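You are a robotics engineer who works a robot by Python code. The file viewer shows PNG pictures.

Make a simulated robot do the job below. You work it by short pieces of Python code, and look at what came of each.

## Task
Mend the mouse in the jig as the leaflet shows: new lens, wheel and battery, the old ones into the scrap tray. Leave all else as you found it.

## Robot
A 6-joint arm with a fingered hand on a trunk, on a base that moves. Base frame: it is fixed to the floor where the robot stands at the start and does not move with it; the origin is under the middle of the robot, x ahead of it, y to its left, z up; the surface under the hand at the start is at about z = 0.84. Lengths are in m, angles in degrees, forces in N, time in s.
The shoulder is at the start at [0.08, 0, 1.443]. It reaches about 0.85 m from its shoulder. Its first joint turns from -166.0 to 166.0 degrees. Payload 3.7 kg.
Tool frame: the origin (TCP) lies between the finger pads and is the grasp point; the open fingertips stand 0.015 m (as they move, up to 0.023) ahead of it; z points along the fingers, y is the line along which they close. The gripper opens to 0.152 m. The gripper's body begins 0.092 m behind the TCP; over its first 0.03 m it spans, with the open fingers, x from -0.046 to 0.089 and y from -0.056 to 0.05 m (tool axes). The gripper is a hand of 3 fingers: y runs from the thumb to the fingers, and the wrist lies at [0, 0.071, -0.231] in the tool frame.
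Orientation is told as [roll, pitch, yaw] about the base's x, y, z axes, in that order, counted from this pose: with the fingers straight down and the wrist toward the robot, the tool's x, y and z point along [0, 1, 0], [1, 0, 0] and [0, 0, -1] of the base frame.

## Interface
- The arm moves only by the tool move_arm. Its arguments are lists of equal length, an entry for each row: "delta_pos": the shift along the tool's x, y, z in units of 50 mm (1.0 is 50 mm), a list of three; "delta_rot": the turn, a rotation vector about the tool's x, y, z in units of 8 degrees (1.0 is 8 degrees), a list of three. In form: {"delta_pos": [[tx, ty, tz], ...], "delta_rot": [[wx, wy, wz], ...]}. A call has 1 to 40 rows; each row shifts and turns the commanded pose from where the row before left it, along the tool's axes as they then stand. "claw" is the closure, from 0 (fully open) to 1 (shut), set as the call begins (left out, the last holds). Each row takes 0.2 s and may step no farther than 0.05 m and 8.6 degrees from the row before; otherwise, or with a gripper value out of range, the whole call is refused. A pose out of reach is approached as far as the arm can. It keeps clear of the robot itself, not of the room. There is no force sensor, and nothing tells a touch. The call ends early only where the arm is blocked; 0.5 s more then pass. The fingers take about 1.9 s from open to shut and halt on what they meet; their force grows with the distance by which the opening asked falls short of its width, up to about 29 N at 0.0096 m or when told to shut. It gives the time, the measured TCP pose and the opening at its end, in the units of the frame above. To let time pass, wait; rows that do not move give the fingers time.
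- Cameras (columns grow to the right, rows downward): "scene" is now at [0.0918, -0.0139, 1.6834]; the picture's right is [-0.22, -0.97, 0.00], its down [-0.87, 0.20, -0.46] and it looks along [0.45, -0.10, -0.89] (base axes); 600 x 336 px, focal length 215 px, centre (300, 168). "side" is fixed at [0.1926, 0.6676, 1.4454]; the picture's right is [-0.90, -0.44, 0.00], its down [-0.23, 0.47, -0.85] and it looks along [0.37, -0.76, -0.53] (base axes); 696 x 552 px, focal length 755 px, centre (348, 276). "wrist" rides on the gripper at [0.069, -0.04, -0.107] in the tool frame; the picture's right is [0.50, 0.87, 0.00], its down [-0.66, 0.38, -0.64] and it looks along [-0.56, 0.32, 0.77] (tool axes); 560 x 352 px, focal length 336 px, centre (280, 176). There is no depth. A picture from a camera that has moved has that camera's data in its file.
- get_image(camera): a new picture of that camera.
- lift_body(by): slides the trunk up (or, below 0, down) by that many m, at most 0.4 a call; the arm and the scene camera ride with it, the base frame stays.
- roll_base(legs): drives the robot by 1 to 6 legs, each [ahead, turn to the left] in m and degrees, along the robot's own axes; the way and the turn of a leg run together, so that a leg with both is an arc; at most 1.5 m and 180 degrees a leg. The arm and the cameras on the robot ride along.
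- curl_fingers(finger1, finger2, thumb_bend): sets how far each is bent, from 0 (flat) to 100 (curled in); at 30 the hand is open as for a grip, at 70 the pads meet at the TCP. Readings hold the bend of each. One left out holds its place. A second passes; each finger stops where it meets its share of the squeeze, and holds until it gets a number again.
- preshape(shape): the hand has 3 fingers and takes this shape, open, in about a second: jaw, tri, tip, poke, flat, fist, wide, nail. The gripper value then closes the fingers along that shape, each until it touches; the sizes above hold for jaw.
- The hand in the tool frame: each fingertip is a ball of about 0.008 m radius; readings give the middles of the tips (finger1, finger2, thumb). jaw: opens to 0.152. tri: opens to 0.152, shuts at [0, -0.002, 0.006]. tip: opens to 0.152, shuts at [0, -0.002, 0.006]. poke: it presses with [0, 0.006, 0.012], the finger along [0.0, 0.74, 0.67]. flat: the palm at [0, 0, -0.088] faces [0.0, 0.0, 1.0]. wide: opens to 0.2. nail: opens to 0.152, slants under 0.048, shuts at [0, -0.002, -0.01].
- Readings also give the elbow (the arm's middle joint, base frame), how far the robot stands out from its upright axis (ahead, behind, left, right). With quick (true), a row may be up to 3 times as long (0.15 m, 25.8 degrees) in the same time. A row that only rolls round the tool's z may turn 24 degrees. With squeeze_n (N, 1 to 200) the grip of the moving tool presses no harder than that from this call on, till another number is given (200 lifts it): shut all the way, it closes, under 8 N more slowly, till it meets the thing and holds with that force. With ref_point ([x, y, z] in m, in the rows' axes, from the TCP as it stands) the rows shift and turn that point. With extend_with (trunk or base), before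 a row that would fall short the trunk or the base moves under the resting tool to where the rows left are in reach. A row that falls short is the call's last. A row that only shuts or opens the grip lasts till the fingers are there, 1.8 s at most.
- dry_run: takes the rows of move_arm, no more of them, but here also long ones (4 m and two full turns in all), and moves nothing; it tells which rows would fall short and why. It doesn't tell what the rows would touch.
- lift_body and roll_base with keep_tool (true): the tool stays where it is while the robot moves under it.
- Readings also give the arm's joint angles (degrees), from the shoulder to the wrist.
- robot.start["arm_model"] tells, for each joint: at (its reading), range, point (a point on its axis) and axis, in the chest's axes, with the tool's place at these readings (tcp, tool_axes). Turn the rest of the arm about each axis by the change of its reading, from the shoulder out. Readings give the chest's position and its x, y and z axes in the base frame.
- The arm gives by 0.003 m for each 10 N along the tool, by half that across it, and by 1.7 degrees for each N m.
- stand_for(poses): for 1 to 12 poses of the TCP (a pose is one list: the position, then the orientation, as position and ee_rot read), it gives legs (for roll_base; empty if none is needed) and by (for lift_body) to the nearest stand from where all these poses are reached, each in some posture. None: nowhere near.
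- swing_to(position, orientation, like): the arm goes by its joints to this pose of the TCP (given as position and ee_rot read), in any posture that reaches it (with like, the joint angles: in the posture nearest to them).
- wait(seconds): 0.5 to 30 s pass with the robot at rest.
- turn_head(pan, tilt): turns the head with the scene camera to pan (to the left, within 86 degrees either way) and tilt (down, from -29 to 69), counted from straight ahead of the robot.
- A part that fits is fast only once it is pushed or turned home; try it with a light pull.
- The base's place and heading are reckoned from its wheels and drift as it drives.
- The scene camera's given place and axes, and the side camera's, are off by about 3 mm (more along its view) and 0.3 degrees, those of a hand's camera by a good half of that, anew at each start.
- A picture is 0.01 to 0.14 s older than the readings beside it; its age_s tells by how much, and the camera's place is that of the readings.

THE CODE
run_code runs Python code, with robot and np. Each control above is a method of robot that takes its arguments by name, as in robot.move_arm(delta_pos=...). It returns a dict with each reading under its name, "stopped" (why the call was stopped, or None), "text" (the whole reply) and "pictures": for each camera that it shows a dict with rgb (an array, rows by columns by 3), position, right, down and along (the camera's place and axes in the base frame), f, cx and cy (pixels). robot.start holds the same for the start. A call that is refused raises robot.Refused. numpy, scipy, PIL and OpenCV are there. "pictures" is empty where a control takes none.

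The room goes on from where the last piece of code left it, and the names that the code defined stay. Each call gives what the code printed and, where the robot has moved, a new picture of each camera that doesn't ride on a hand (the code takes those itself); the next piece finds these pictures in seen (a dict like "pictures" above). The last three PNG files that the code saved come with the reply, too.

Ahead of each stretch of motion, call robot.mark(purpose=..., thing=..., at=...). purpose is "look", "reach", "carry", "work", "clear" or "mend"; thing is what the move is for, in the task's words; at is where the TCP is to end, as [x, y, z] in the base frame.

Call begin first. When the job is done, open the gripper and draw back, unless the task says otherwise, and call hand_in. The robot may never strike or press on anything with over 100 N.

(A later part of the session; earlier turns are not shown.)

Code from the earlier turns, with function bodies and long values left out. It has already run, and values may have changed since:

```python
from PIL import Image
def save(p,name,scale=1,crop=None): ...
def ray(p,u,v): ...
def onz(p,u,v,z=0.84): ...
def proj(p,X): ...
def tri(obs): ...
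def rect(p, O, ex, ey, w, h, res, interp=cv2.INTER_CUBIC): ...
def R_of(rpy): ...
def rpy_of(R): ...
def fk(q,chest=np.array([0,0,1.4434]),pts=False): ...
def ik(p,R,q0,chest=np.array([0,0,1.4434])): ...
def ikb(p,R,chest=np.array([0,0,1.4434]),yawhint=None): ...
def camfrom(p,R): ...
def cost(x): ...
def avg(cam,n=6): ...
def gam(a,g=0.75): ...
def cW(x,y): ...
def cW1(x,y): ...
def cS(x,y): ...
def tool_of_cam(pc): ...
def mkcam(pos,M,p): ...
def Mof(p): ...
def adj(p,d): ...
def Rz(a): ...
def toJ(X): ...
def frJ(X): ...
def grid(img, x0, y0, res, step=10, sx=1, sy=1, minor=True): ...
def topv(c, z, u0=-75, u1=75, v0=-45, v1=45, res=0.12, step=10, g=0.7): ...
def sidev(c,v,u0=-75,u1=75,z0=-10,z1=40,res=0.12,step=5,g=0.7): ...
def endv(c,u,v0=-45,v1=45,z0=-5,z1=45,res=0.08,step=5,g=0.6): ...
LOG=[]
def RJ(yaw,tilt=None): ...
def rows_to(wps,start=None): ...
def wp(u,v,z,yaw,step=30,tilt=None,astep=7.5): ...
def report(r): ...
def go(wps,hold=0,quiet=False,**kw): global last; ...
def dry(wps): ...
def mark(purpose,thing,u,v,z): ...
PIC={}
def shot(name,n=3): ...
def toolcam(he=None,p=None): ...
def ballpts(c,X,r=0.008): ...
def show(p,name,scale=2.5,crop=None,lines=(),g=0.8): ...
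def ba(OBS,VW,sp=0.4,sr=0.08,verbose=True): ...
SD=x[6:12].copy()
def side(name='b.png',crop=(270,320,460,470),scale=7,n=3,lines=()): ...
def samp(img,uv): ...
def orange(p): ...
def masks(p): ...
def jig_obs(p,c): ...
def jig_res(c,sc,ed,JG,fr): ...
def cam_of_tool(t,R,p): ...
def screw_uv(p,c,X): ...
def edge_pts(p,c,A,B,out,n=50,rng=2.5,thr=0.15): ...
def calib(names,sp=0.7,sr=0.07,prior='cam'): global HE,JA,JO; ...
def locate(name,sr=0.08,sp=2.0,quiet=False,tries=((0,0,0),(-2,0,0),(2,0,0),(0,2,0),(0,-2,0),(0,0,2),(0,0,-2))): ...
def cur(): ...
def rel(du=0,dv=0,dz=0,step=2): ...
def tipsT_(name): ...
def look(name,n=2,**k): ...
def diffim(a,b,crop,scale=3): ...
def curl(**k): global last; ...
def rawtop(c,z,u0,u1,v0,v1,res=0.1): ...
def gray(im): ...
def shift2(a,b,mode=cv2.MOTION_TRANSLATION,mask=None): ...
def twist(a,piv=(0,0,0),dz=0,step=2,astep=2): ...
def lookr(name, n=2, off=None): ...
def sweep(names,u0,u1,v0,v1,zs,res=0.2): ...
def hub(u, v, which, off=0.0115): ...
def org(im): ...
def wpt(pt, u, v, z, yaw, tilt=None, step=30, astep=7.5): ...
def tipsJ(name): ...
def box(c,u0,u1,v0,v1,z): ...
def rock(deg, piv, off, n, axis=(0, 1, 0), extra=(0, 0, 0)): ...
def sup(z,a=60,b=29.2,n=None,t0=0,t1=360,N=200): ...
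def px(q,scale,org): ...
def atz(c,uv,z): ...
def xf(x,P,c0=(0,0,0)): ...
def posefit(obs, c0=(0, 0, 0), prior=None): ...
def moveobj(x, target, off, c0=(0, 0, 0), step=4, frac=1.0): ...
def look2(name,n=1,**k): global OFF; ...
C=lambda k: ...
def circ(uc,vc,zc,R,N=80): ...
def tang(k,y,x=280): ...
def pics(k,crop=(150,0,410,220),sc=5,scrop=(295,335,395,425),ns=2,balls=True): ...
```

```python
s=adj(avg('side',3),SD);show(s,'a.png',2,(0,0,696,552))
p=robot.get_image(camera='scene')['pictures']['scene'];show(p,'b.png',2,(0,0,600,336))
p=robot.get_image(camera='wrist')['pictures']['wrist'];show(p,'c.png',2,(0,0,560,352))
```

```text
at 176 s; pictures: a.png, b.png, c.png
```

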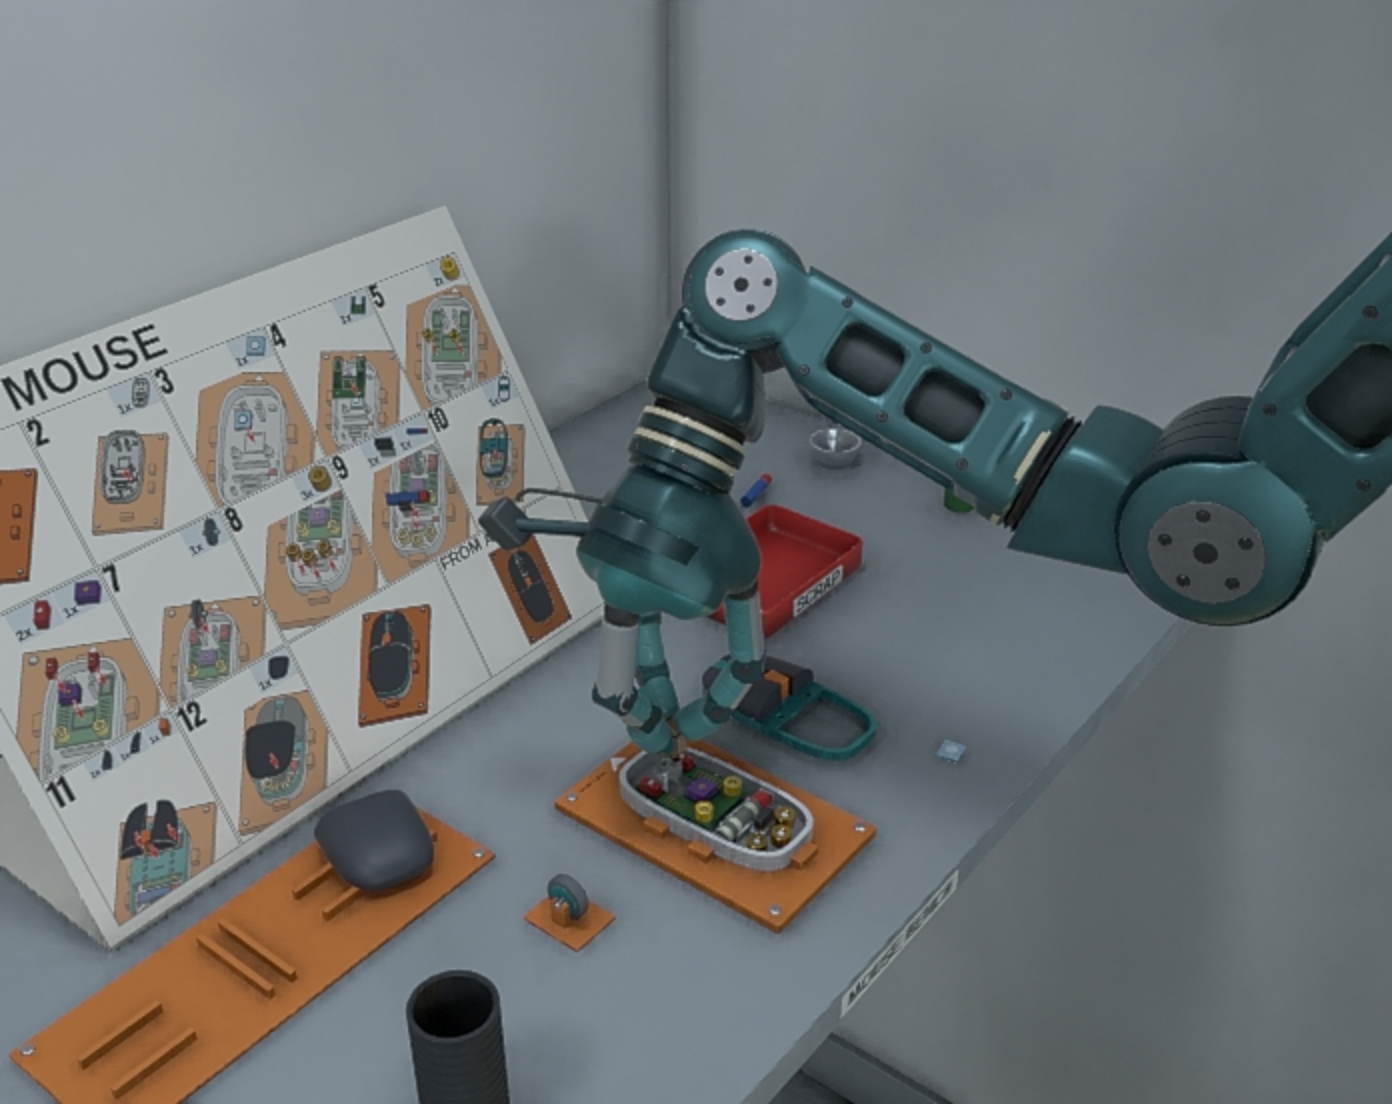

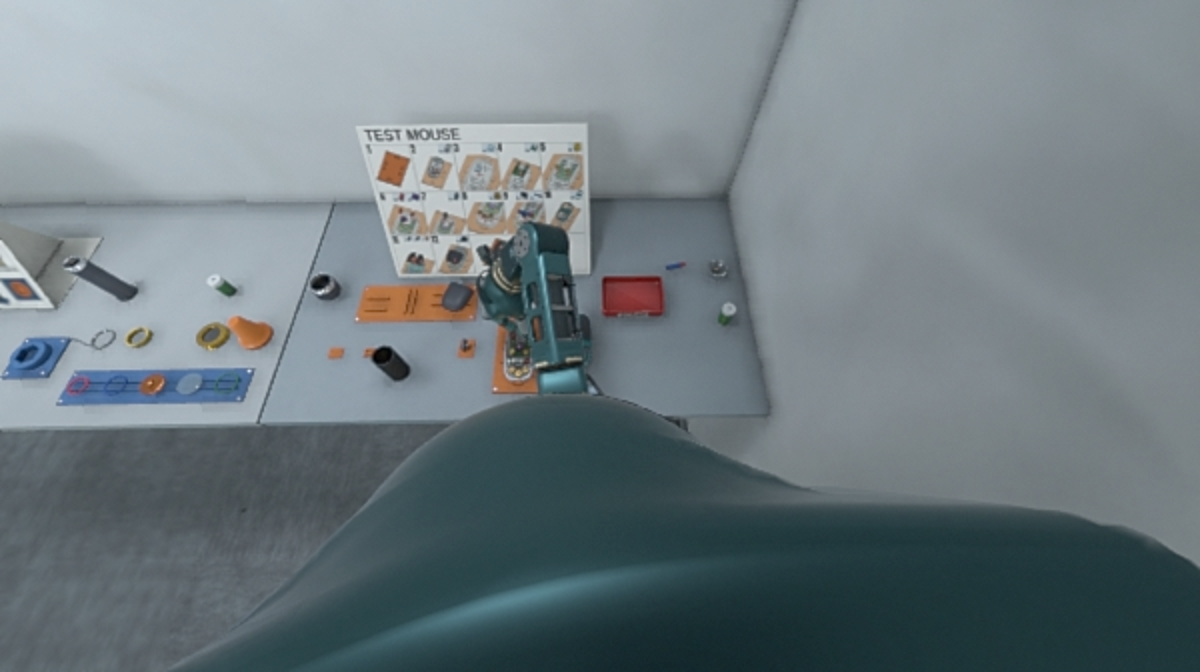

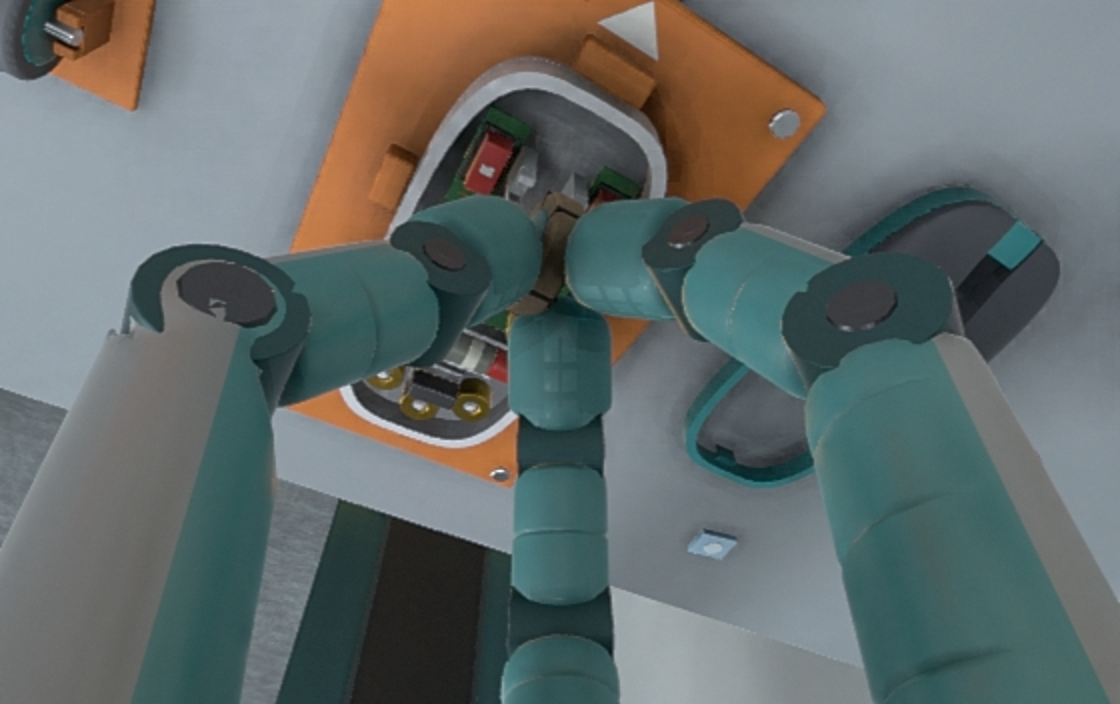

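```python
print(LOG[-1][2]['joint angles'],LOG[-1][2]['chest position'])
for yaw in (-90,-100):
    W=[wp(50,-40,68,-90),wp(100,-160,68,yaw),wp(116,-205,50,yaw),wp(118,-208,23,yaw,step=14)]
    dry(W)
for yaw in (-60,-75,-90,-105,-120,-150,0,30):
    print(yaw,end=' ');dry([wp(50,-40,68,-90),wp(208,-327,5,yaw,step=45)])
```

```text
[2.9, 21.7, 0.0, 87.7, 40.3, -99.1, 108.9] [-0.0002, 0.0003, 1.3846]
11 rows: every row is in reach
fingertips at the last pose, as now bent (base frame): [[0.559, -0.174, 0.868], [0.54, -0.171, 0.868], [0.554, -0.154, 0.867]]
11 rows: every row is in reach
fingertips at the last pose, as now bent (base frame): [[0.558, -0.175, 0.868], [0.54, -0.169, 0.868], [0.556, -0.155, 0.867]]
-60 10 rows: would fall short: row 7, 8, 9, 10 (row 7: the arm is stretched; short by 0.03 m and 3.0 degrees; no clear posture reaches the last pose from here; with extend_with the robot looks for a place from which the rows are in reach)
fingertips at the last pose, as now bent (base frame): [[0.625, -0.304, 0.849], [0.608, -0.311, 0.849], [0.611, -0.29, 0.848]]
-75 10 rows: would fall short: row 7, 8, 9, 10 (row 7: the arm is stretched; short by 0.019 m and 1.0 degrees; no clear posture reaches the last pose from here; with extend_with the robot looks for a place from which the rows are in reach)
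fingertips at the last pose, as now bent (base frame): [[0.625, -0.306, 0.849], [0.606, -0.308, 0.849], [0.614, -0.289, 0.848]]
-90 10 rows: would fall short: row 7, 8, 9, 10 (row 7: the arm is stretched; short by 0.006 m and 0.0 degrees; no clear posture reaches the last pose from here; with extend_with the robot looks for a place from which the rows are in reach)
fingertips at the last pose, as now bent (base frame): [[0.623, -0.309, 0.849], [0.604, -0.306, 0.849], [0.618, -0.289, 0.848]]
-105 10 rows: would fall short: row 8, 9, 10 (row 8: the arm is stretched; short by 0.032 m and 1.0 degrees; no clear posture reaches the last pose from here; it does with the base 0.1 m ahead and 0.0 to the left and the trunk moved by -0.15; with extend_with the robot looks for a place from which the rows are in reach)
fingertips at the last pose, as now bent (base frame): [[0.621, -0.31, 0.849], [0.604, -0.303, 0.849], [0.621, -0.29, 0.848]]
-120 10 rows: would fall short: row 8, 9, 10 (row 8: the arm is stretched; short by 0.016 m and 1.0 degrees; the last pose is in reach with the trunk moved by -0.25 m; with extend_with the robot looks for a place from which the rows are in reach)
fingertips at the last pose, as now bent (base frame): [[0.619, -0.312, 0.849], [0.604, -0.3, 0.849], [0.624, -0.292, 0.848]]
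-150 10 rows: would fall short: row 9, 10 (row 9: the arm is stretched; short by 0.018 m and 3.0 degrees; the last pose is in reach with the trunk moved by -0.1 m; with extend_with the robot looks for a place from which the rows are in reach)
fingertips at the last pose, as now bent (base frame): [[0.613, -0.312, 0.849], [0.606, -0.294, 0.849], [0.628, -0.298, 0.848]]
0 14 rows: would fall short: row 8, 9, 10, 11, 12, 13, 14 (row 8: the arm is stretched; short by 0.02 m and 5.0 degrees; no clear posture reaches the last pose from here; it does with the base 0.6 m ahead and 0.0 to the left; with extend_with the robot looks for a place from which the rows are in reach)
fingertips at the last pose, as now bent (base frame): [[0.622, -0.294, 0.85], [0.619, -0.313, 0.85], [0.603, -0.299, 0.849]]
30 18 rows: would fall short: row 6, 7, 8, 9, 10, 11, 12, 13, 14, 15, 16, 17, 18 (row 6: joint 5 at its end (1 is at the shoulder); short by 0.01 m and 4.0 degrees; no clear posture reaches the last pose from here; it does with the base 0.45 m ahead and 0.0 to the left; with extend_with the robot looks for a place from which the rows are in reach)
fingertips at the last pose, as now bent (base frame): [[0.617, -0.292, 0.85], [0.624, -0.31, 0.85], [0.603, -0.306, 0.849]]
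at 176 s; pictures: scene, side
```

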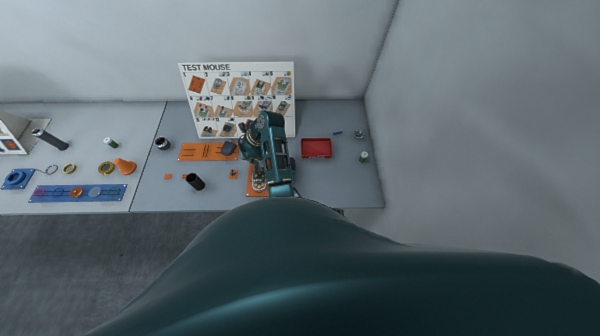

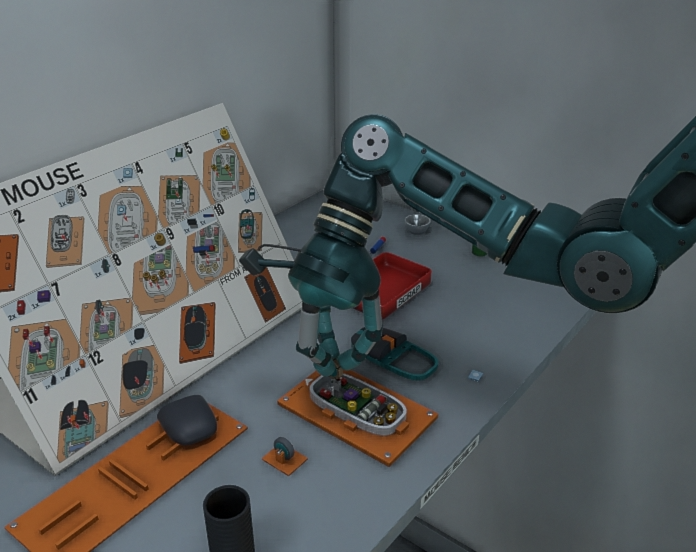

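```python
mark('carry','old wheel',118,-208,22)
W=[wp(50,-40,66,-90),wp(100,-160,66,-90),wp(116,-203,52,-90),wp(118,-208,36,-90,step=16)]
r=go(W)
p=lookr('P0',n=2)
show(p,'a.png',2.4)
s=adj(avg('side',3),SD);PIC['sP0']=s;show(s,'b.png',5,(270,320,480,480),(),0.7)
```

```text
t 178.4 stop None | cmdJ [ 118. -208.   36.] measJ [ 118.9 -208.4   36.4] rot err [-0.2 -0.2  0.1] 
  grip 0.0101 tip bend [69.0, 69.0, 67.0] tip r [ 9.8 11.6 13. ] tip z [5.3 5.3 6.1] 
  q [27.3, 41.3, 0.0, 48.8, 38.9, -100.0, 77.8] chest [0.0, 0.0001, 1.3846]
P0 cam TCP [ 117.8 -206.3   36.5] read [ 118.9 -208.4   36.4] cmd [ 118. -208.   36.]
at 178 s; pictures: scene, side, a.png, b.png
```

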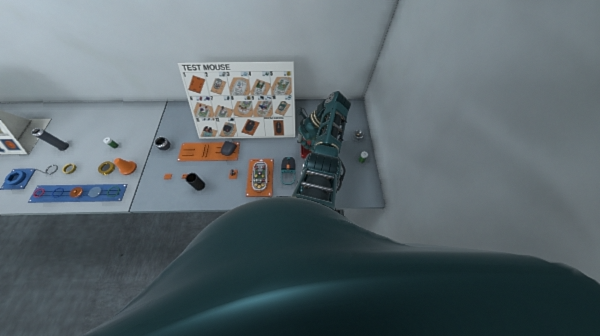

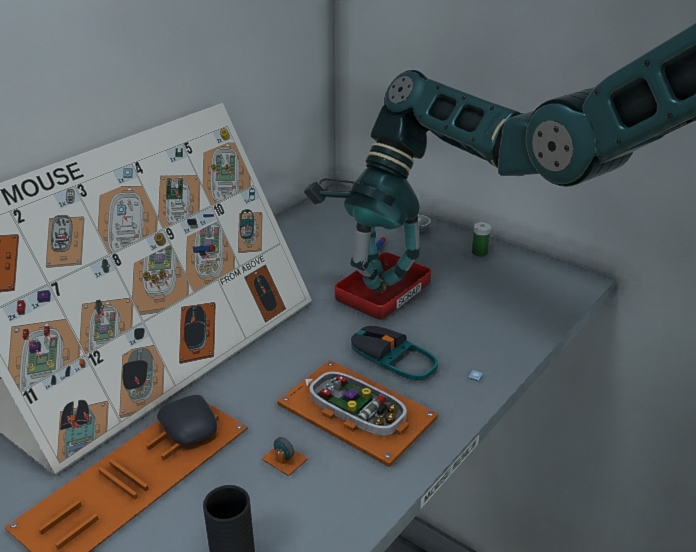

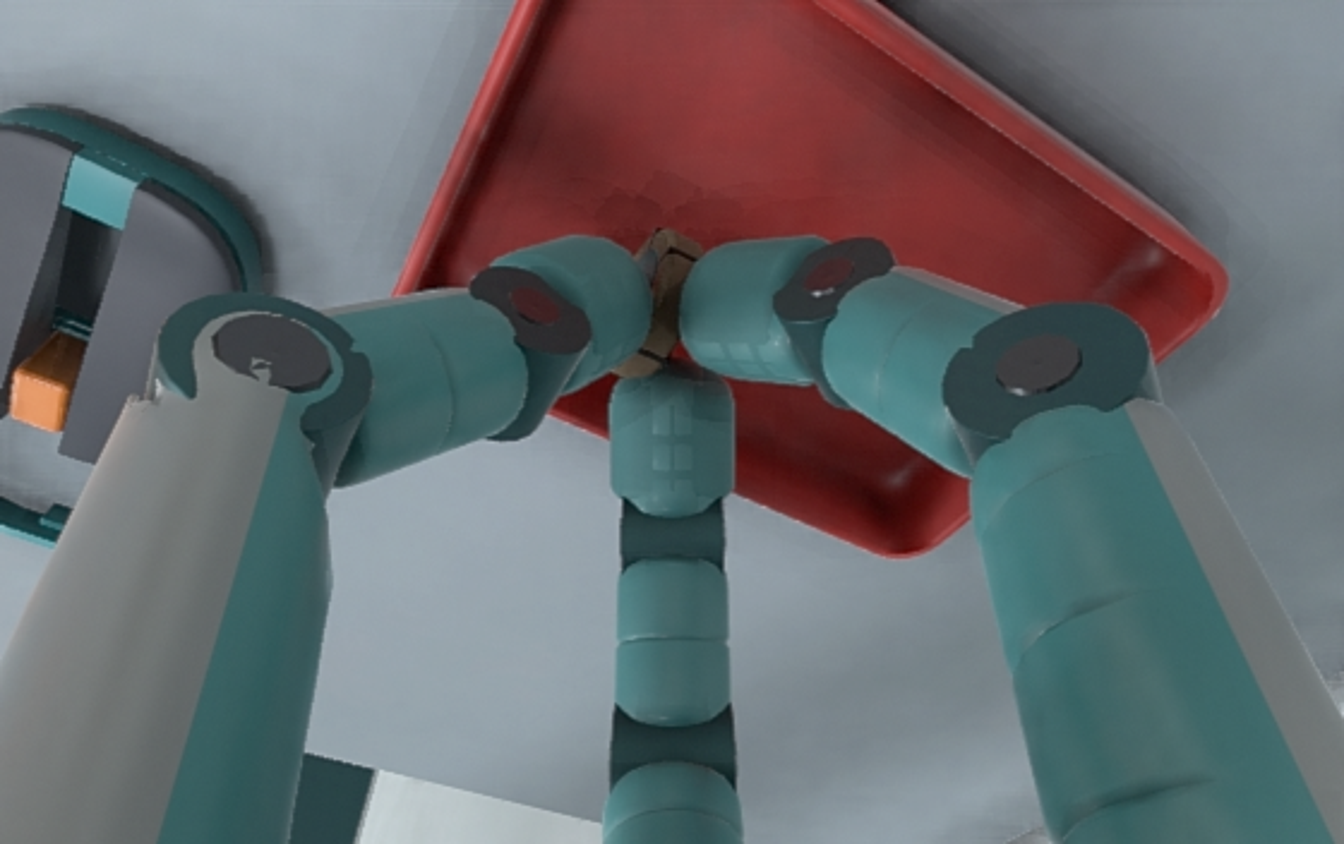

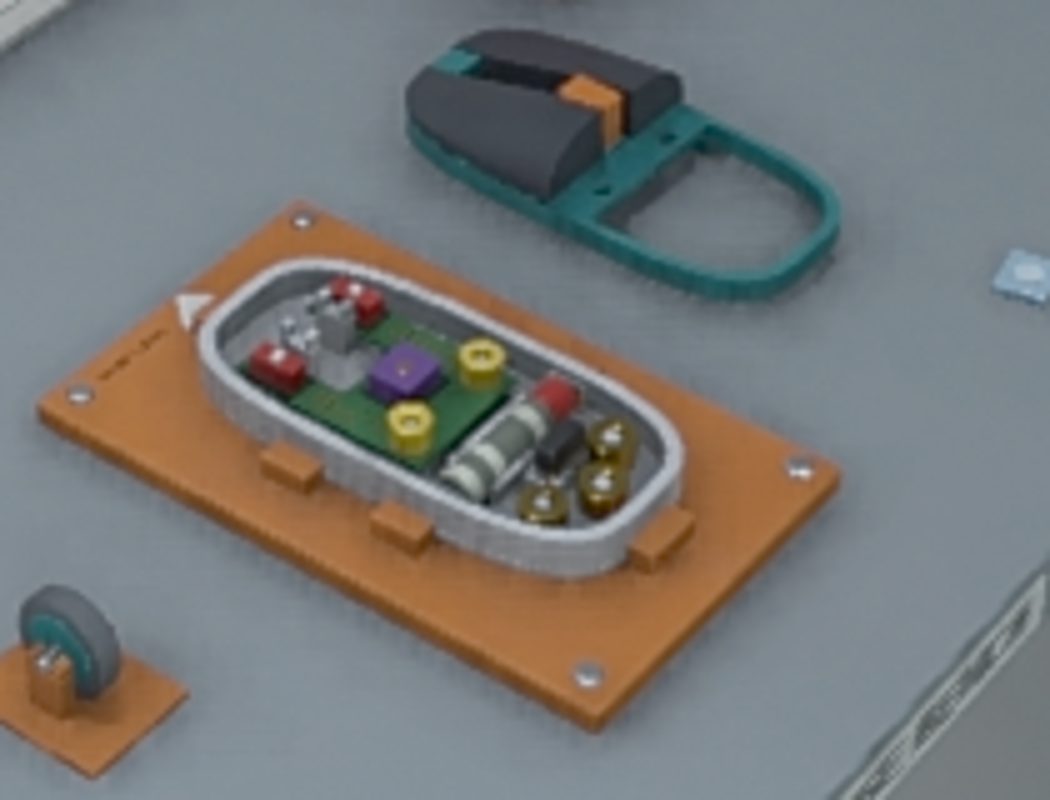

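```python
r=go([wp(118,-208,24,-90,step=12),wp(118,-208,20.8,-90,step=4)])
mark('clear','old wheel',105,-180,62)
r=go([],hold=3,claw=0.80)
r=go([wp(118,-208,48,-90,step=25)])
p=lookr('P1',n=2)
show(p,'a.png',2.4)
```

```text
t 179.3 stop None | cmdJ [ 118.  -208.    20.8] measJ [ 118.6 -207.    22.2] rot err [-0.2 -0.3  0.2] 
  grip 0.0099 tip bend [69.0, 69.0, 67.0] tip r [10.6 11.6 13. ] tip z [6.  5.3 6.1] 
  q [27.3, 42.2, 0.0, 43.8, 38.5, -96.8, 75.0] chest [-0.0025, -0.0001, 1.3855]
t 180.8 stop None | cmdJ [ 118.  -208.    20.8] measJ [ 118.5 -206.5   20. ] rot err [-0.2 -0.1  0.2] 
  grip 0.03 tip bend [62.0, 62.0, 62.0] tip r [23.  23.4 24.1] tip z [5.7 6.4 6.1] 
  q [27.3, 42.1, 0.0, 43.6, 38.4, -96.7, 75.0] chest [0.0001, -0.0006, 1.3848]
t 181.6 stop None | cmdJ [ 118. -208.   48.] measJ [ 119.  -207.1   47.7] rot err [-0.2 -0.2  0.1] 
  grip 0.03 tip bend [62.0, 62.0, 62.0] tip r [23.  23.4 24.1] tip z [5.7 6.4 6.1] 
  q [27.4, 41.0, 0.0, 51.9, 39.2, -102.2, 79.5] chest [-0.0002, -0.0005, 1.3848]
P1 cam TCP [ 118.  -207.    47.4] read [ 119.  -207.1   47.7] cmd [ 118. -208.   48.]
at 182 s; pictures: scene, side, a.png
```

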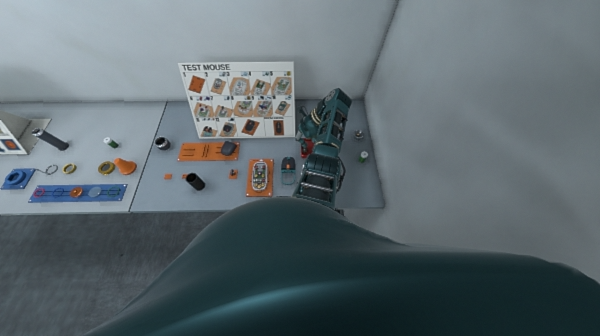

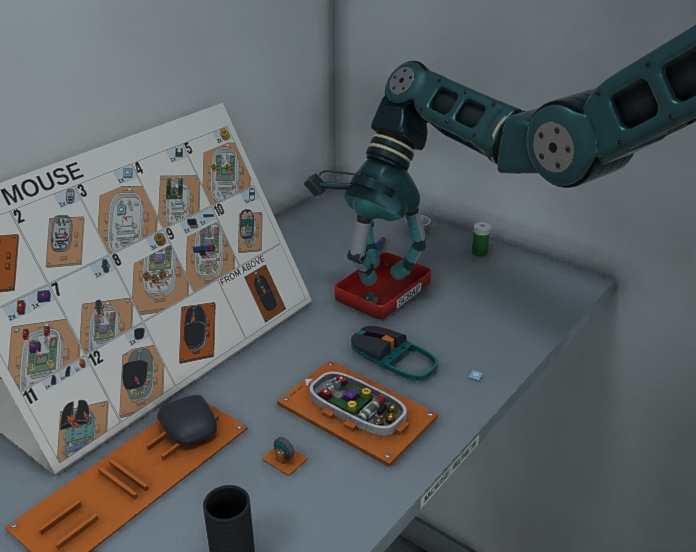

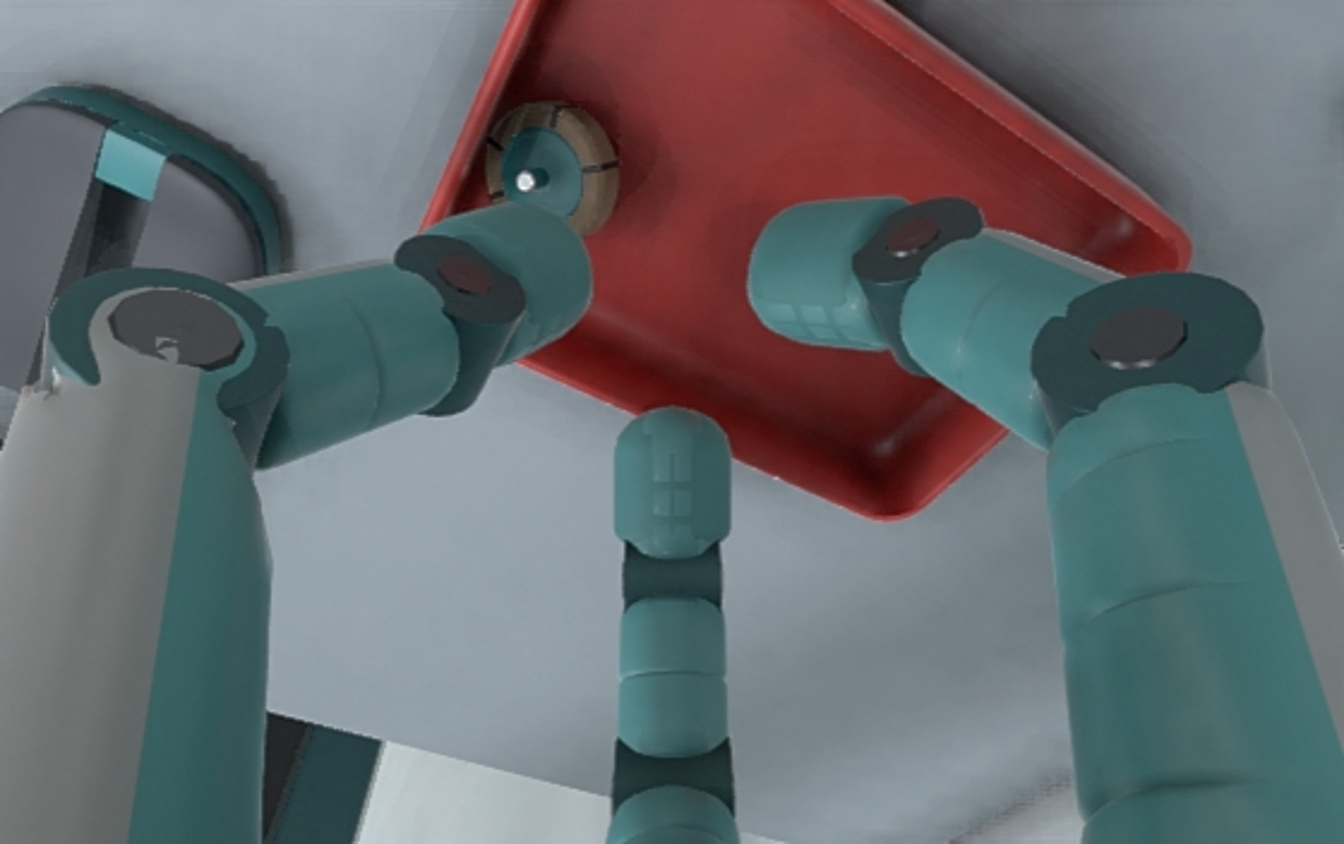

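```python
print(list(PIC.keys()))
p=PIC['M4'];print(toJ(p['cam']['position']),toJ(p['tool'][0]))
show(p,'a.png',5,(150,0,410,260),(),0.6)
s=adj(avg('side',12),SD);PIC['sP1']=s
show(s,'b.png',12,(300,362,415,440),(),0.7)
Image.fromarray(topv(p['cam'],12,-62,62,-32,32,0.09,5,0.6)).save('c.png')
```

```text
['A1', 'A2', 'A3', 'A4', 'B0', 'B1', 'B2', 'W', 'W1', 'B3', 'B4', 'B5', 'C0', 'C1', 'C2', 'C3', 'D0', 'D1', 'D2', 'D3', 'D4', 'E0', 'E1', 'E2', 'E3', 'F0', 'F1', 'F2', 'F3', 'G0', 'G1', 'G2', 'G3', 'G4', 'H0', 'H1', 'H2', 'H3', 'I0', 'I1', 'I2', 'I3', 'I4', 'I5', 'I6', 'I7', 'I8', 'J0', 'J1', 'sJ1', 'J2', 'J3', 'J4', 'J5', 'J6', 'J7', 'sJ7', 'J8', 'sJ8', 'K0', 'sK0', 'K1', 'sK1', 'K2', 'sK2', 'K3', 'sK3', 'K4', 'sK4', 'K5', 'sK5', 'K6', 'sK6', 'K7', 'K8', 'sK8', 'K9', 'sK9', 'L0', 'sL0', 'L1', 'sL1', 'L2', 'sL2', 'L3', 'L4', 'L5', 'sL5', 'L6', 'sL6', 'L7', 'sL7', 'M0', 'sM0', 'M1', 'sM1', 'M2', 'M3', 'sM3', 'M4', 'M5', 'sM5', 'sLens', 'N0', 'sN0', 'N1', 'sN1', 'N2', 'N3', 'sN3', 'N4', 'N5', 'sN5', 'N6', 'N7', 'N8', 'sN8', 'N9', 'sN9', 'O0', 'sO0', 'O1', 'sO1', 'O2', 'sO2', 'O3', 'sO3', 'P0', 'sP0', 'P1']
[110.9571   0.3088 157.4446] [34.575   0.6321 54.84  ]
at 182 s; pictures: a.png, b.png, c.png
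```

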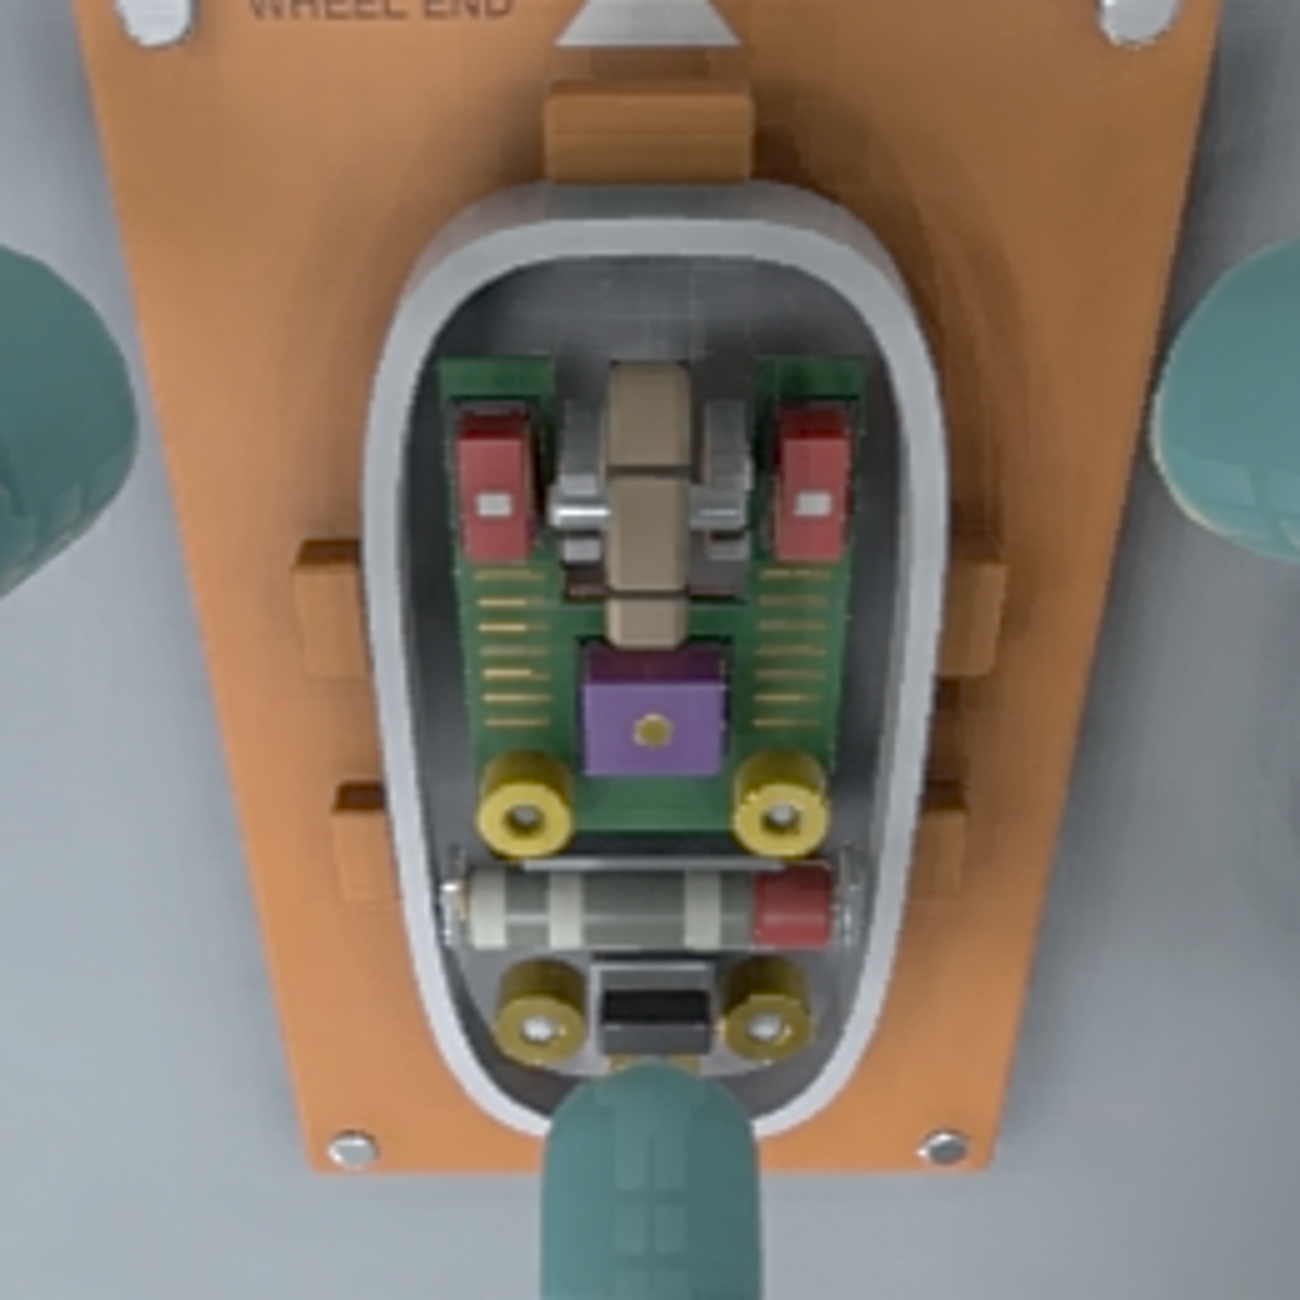

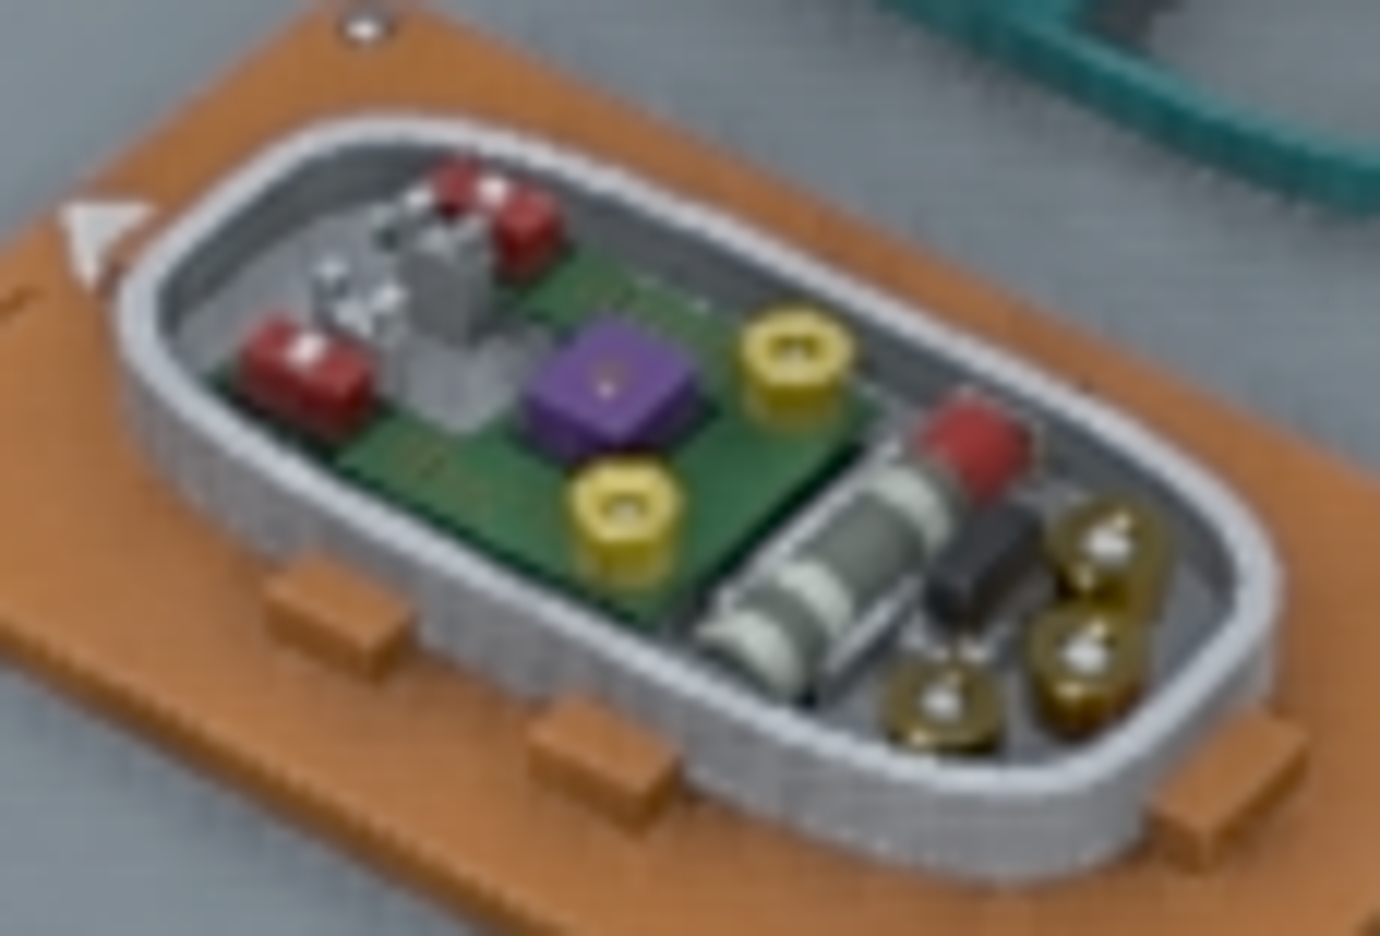

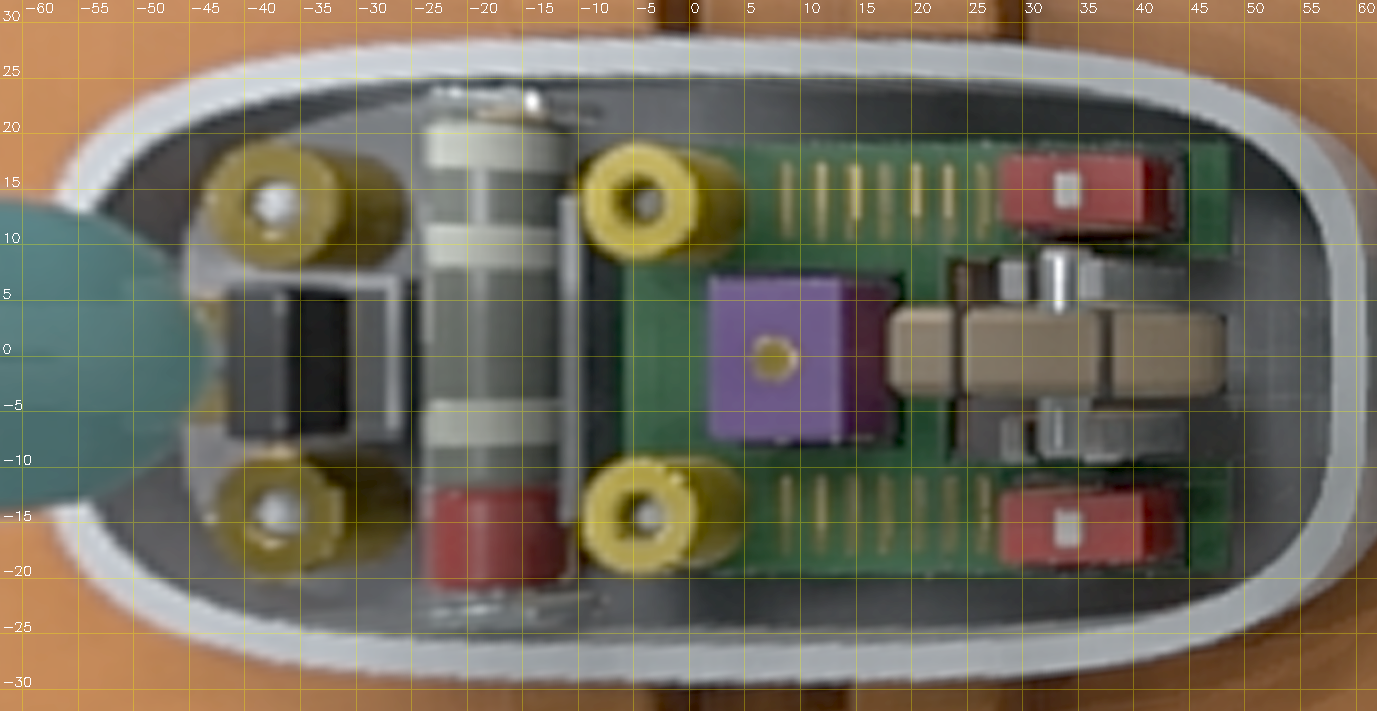

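```python
c=PIC['M4']['cam'];s=PIC['sP1']
def T2(name,a,b):
    X,e=tri([(c,*px(a,5,(150,0))),(s,*px(b,12,(300,362)))]);print(name,toJ(X).round(1),e)
T2('nutL',(525,819),(626,500));T2('nutR',(782,820),(797,350));T2('sensor',(652,731),(607,380))
T2('swL',(493,503),(305,350));T2('swR',(812,503),(490,187));T2('wL',(540,1027),(940,700));T2('wR',(767,1025),(1107,545))
T2('dongle c',(656,1037),(985,555))
T2('pcb rear R',(820,832),(878,405))
# leaflet pictures
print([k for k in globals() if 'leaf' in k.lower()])
show(s,'a.png',7,(0,170,200,380),(),0.8)
show(s,'b.png',8,(130,120,290,300),(),0.8)
```

```text
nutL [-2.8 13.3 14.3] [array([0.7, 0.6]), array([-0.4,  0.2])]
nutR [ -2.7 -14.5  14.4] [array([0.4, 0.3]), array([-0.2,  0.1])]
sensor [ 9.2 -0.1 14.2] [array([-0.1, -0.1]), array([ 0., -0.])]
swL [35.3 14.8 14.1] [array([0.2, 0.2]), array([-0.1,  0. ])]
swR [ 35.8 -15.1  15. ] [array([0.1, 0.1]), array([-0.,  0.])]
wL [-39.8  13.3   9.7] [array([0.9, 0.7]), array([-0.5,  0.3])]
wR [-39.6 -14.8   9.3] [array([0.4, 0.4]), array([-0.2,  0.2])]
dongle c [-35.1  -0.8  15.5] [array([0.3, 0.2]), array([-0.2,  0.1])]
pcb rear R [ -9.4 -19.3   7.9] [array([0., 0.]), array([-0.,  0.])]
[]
at 182 s; pictures: a.png, b.png
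```

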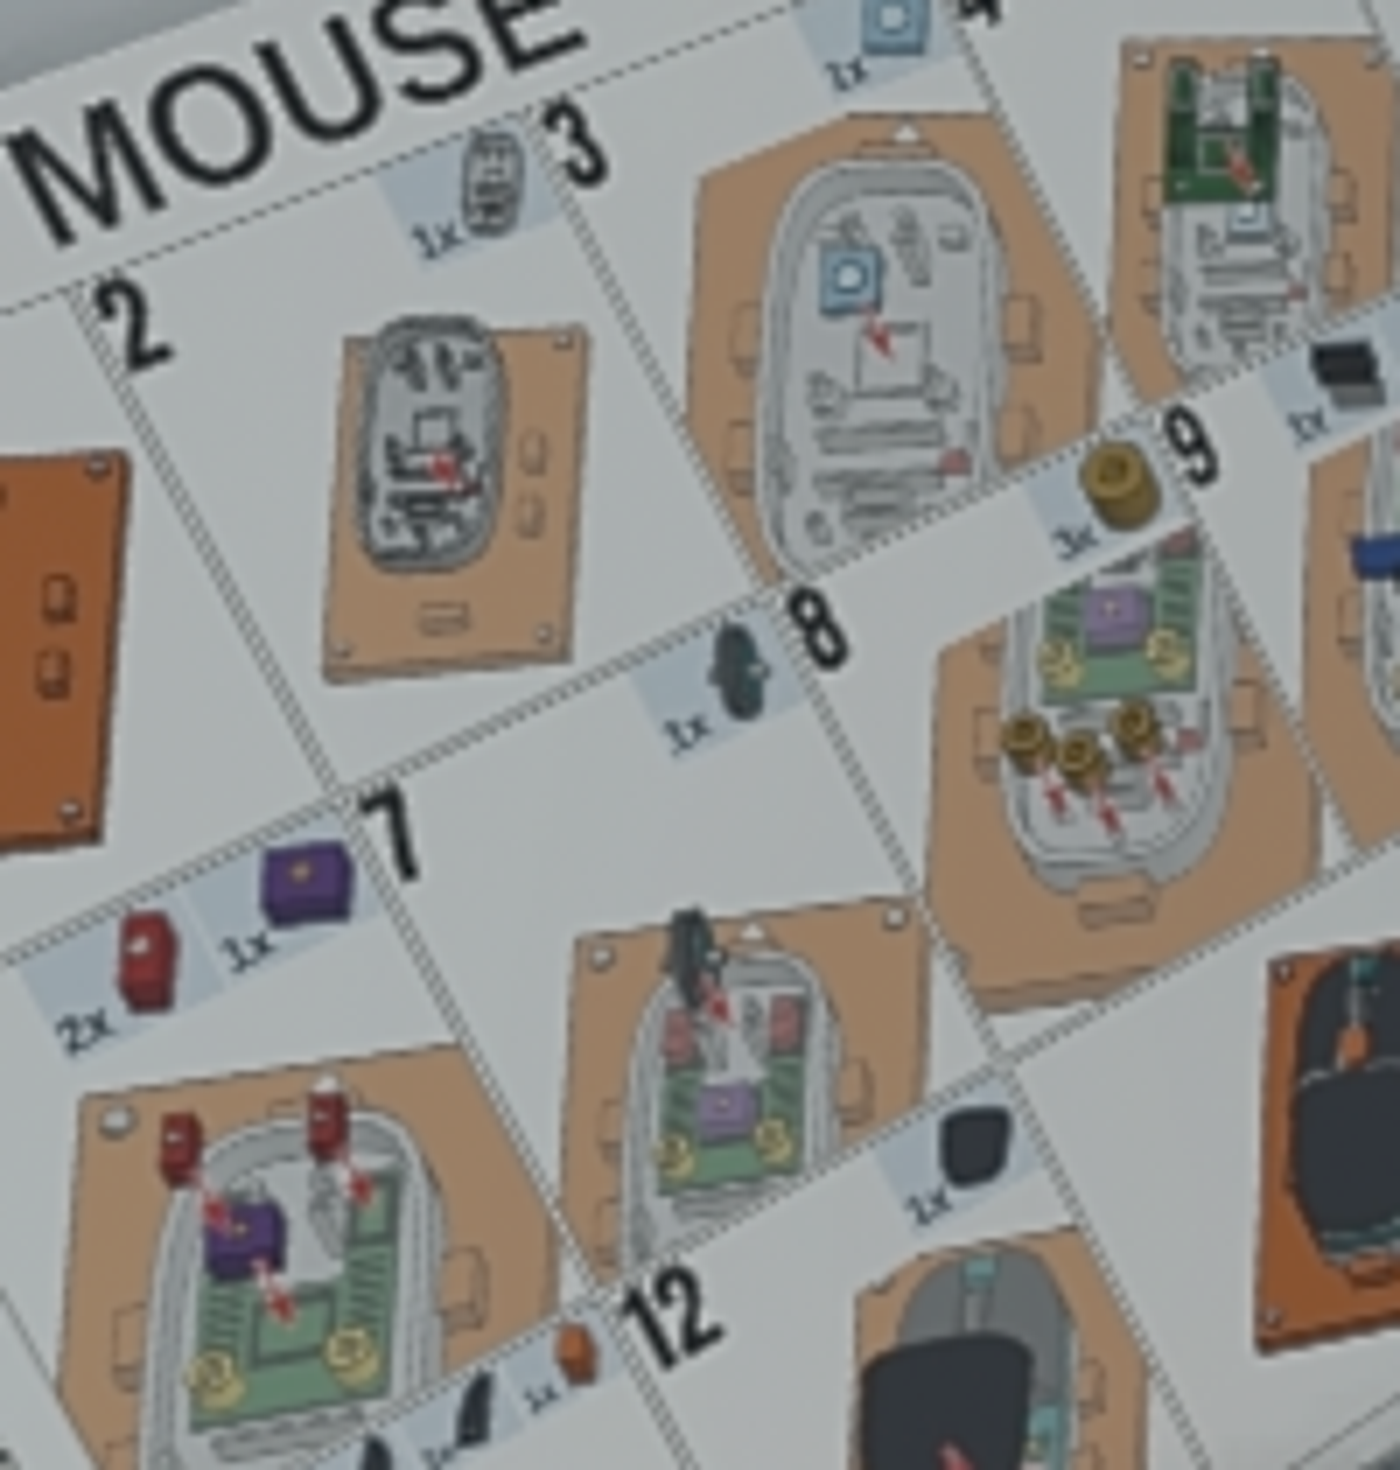

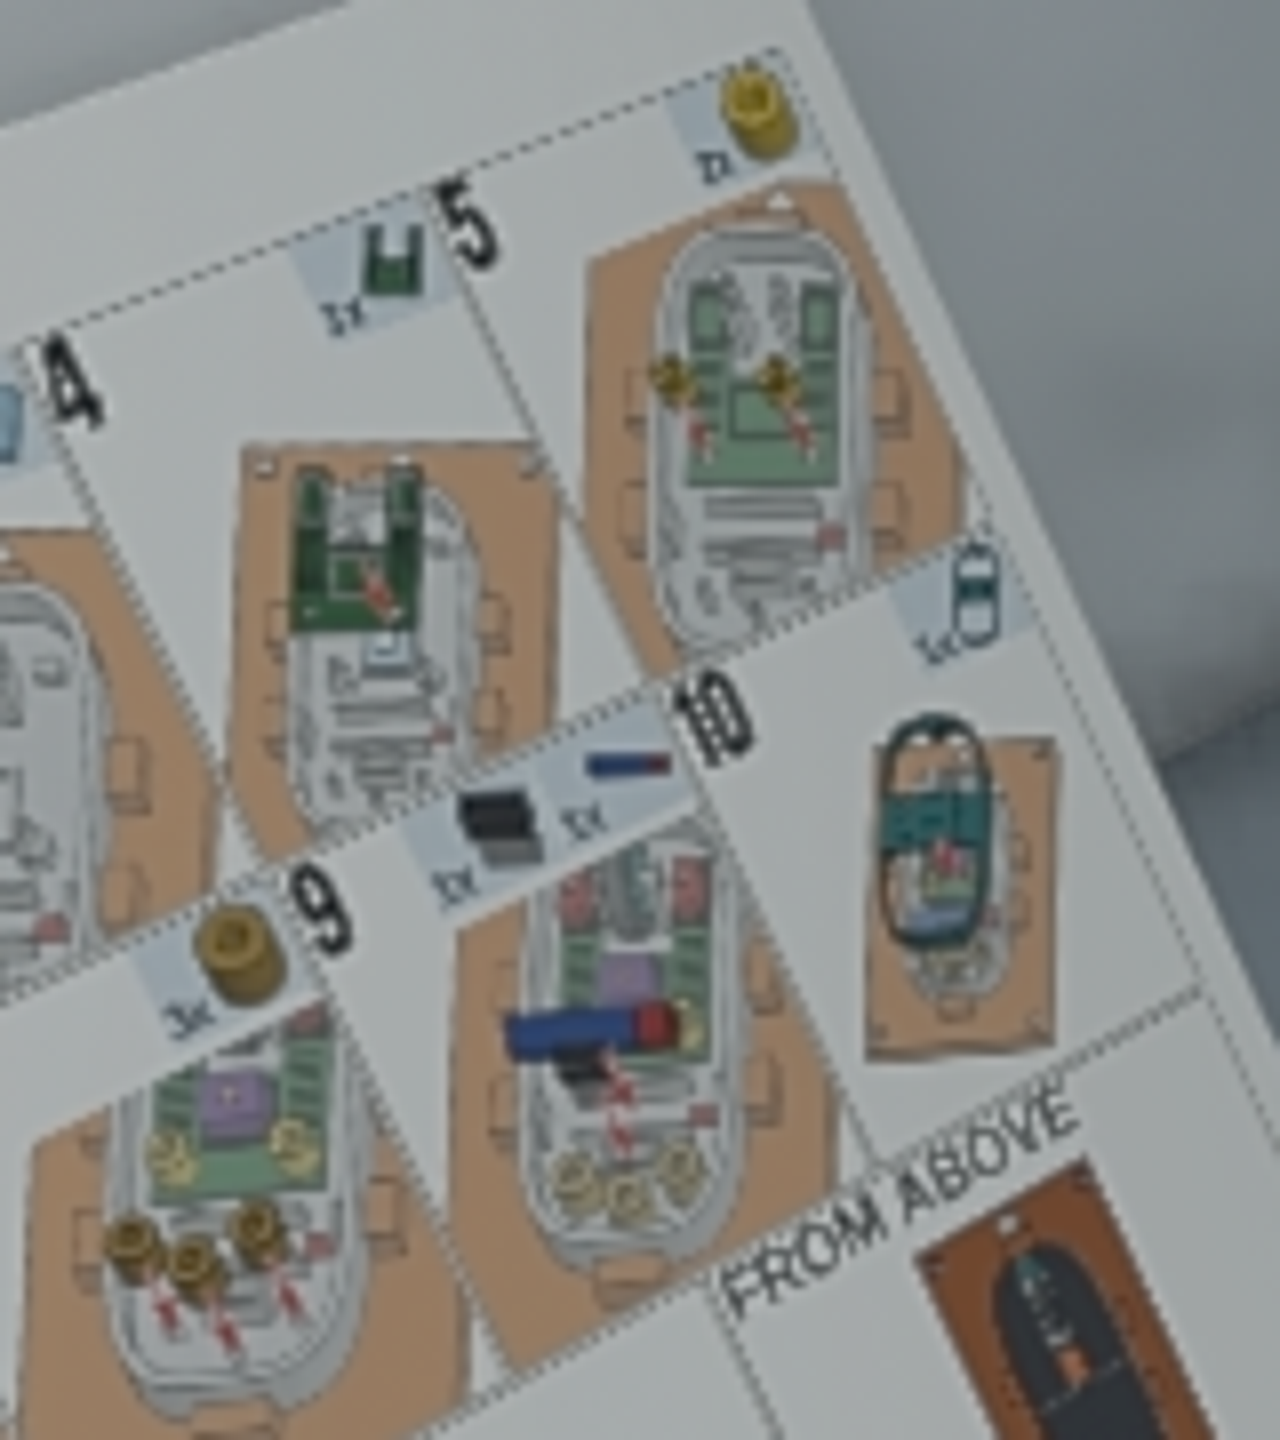

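```python
def tiltv(dirdeg,a):
    d=np.radians(dirdeg);return a*np.array([np.sin(d),-np.cos(d),0.])
NR=np.array([-2.7,-14.5]);NL=np.array([-2.8,13.4])
TR=tiltv(220,9);TL=tiltv(140,9)
PT=(0,0,6)
W=[wp(95,-160,58,-88),wpt(PT,10,-30,50,-80,TR),wpt(PT,NR[0]+1.5,NR[1]-0.6,32,-80,TR,step=18)]
dry(W+[wpt(PT,NR[0],NR[1],15,-80,TR),wpt(PT,-25,78,40,-80,TR),wpt(PT,-25,78,0,-80,TR)])
dry(W+[wpt(PT,NL[0],NL[1],40,-160,TL),wpt(PT,NL[0],NL[1],15,-160,TL),wpt(PT,-55,78,40,-160,TL),wpt(PT,-55,78,0,-160,TL)])
dry(W+[wpt(PT,NL[0],NL[1],40,-40,TL),wpt(PT,NL[0],NL[1],15,-40,TL),wpt(PT,-55,78,40,-40,TL),wpt(PT,-55,78,0,-40,TL)])
```

```text
17 rows: every row is in reach
fingertips at the last pose, as now bent (base frame): [[0.488, 0.13, 0.848], [0.449, 0.13, 0.853], [0.469, 0.166, 0.848]]
27 rows: would fall short: row 21, 23, 24, 25 (row 21: joint 6 at its end (1 is at the shoulder); short by 0.003 m and 7.0 degrees; another posture of the arm reaches the last pose; with extend_with the robot looks for a place from which the rows are in reach)
fingertips at the last pose, as now bent (base frame): [[0.431, 0.126, 0.848], [0.425, 0.165, 0.854], [0.463, 0.151, 0.848]]
22 rows: would fall short: row 13, 14, 15, 16 (row 13: joint 5 at its end (1 is at the shoulder); short by 0.003 m and 4.0 degrees; the last pose is in reach with the trunk moved by 0.05 m; with extend_with the robot looks for a place from which the rows are in reach)
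fingertips at the last pose, as now bent (base frame): [[0.462, 0.151, 0.848], [0.431, 0.126, 0.848], [0.425, 0.166, 0.853]]
at 182 s; pictures: scene, side
```

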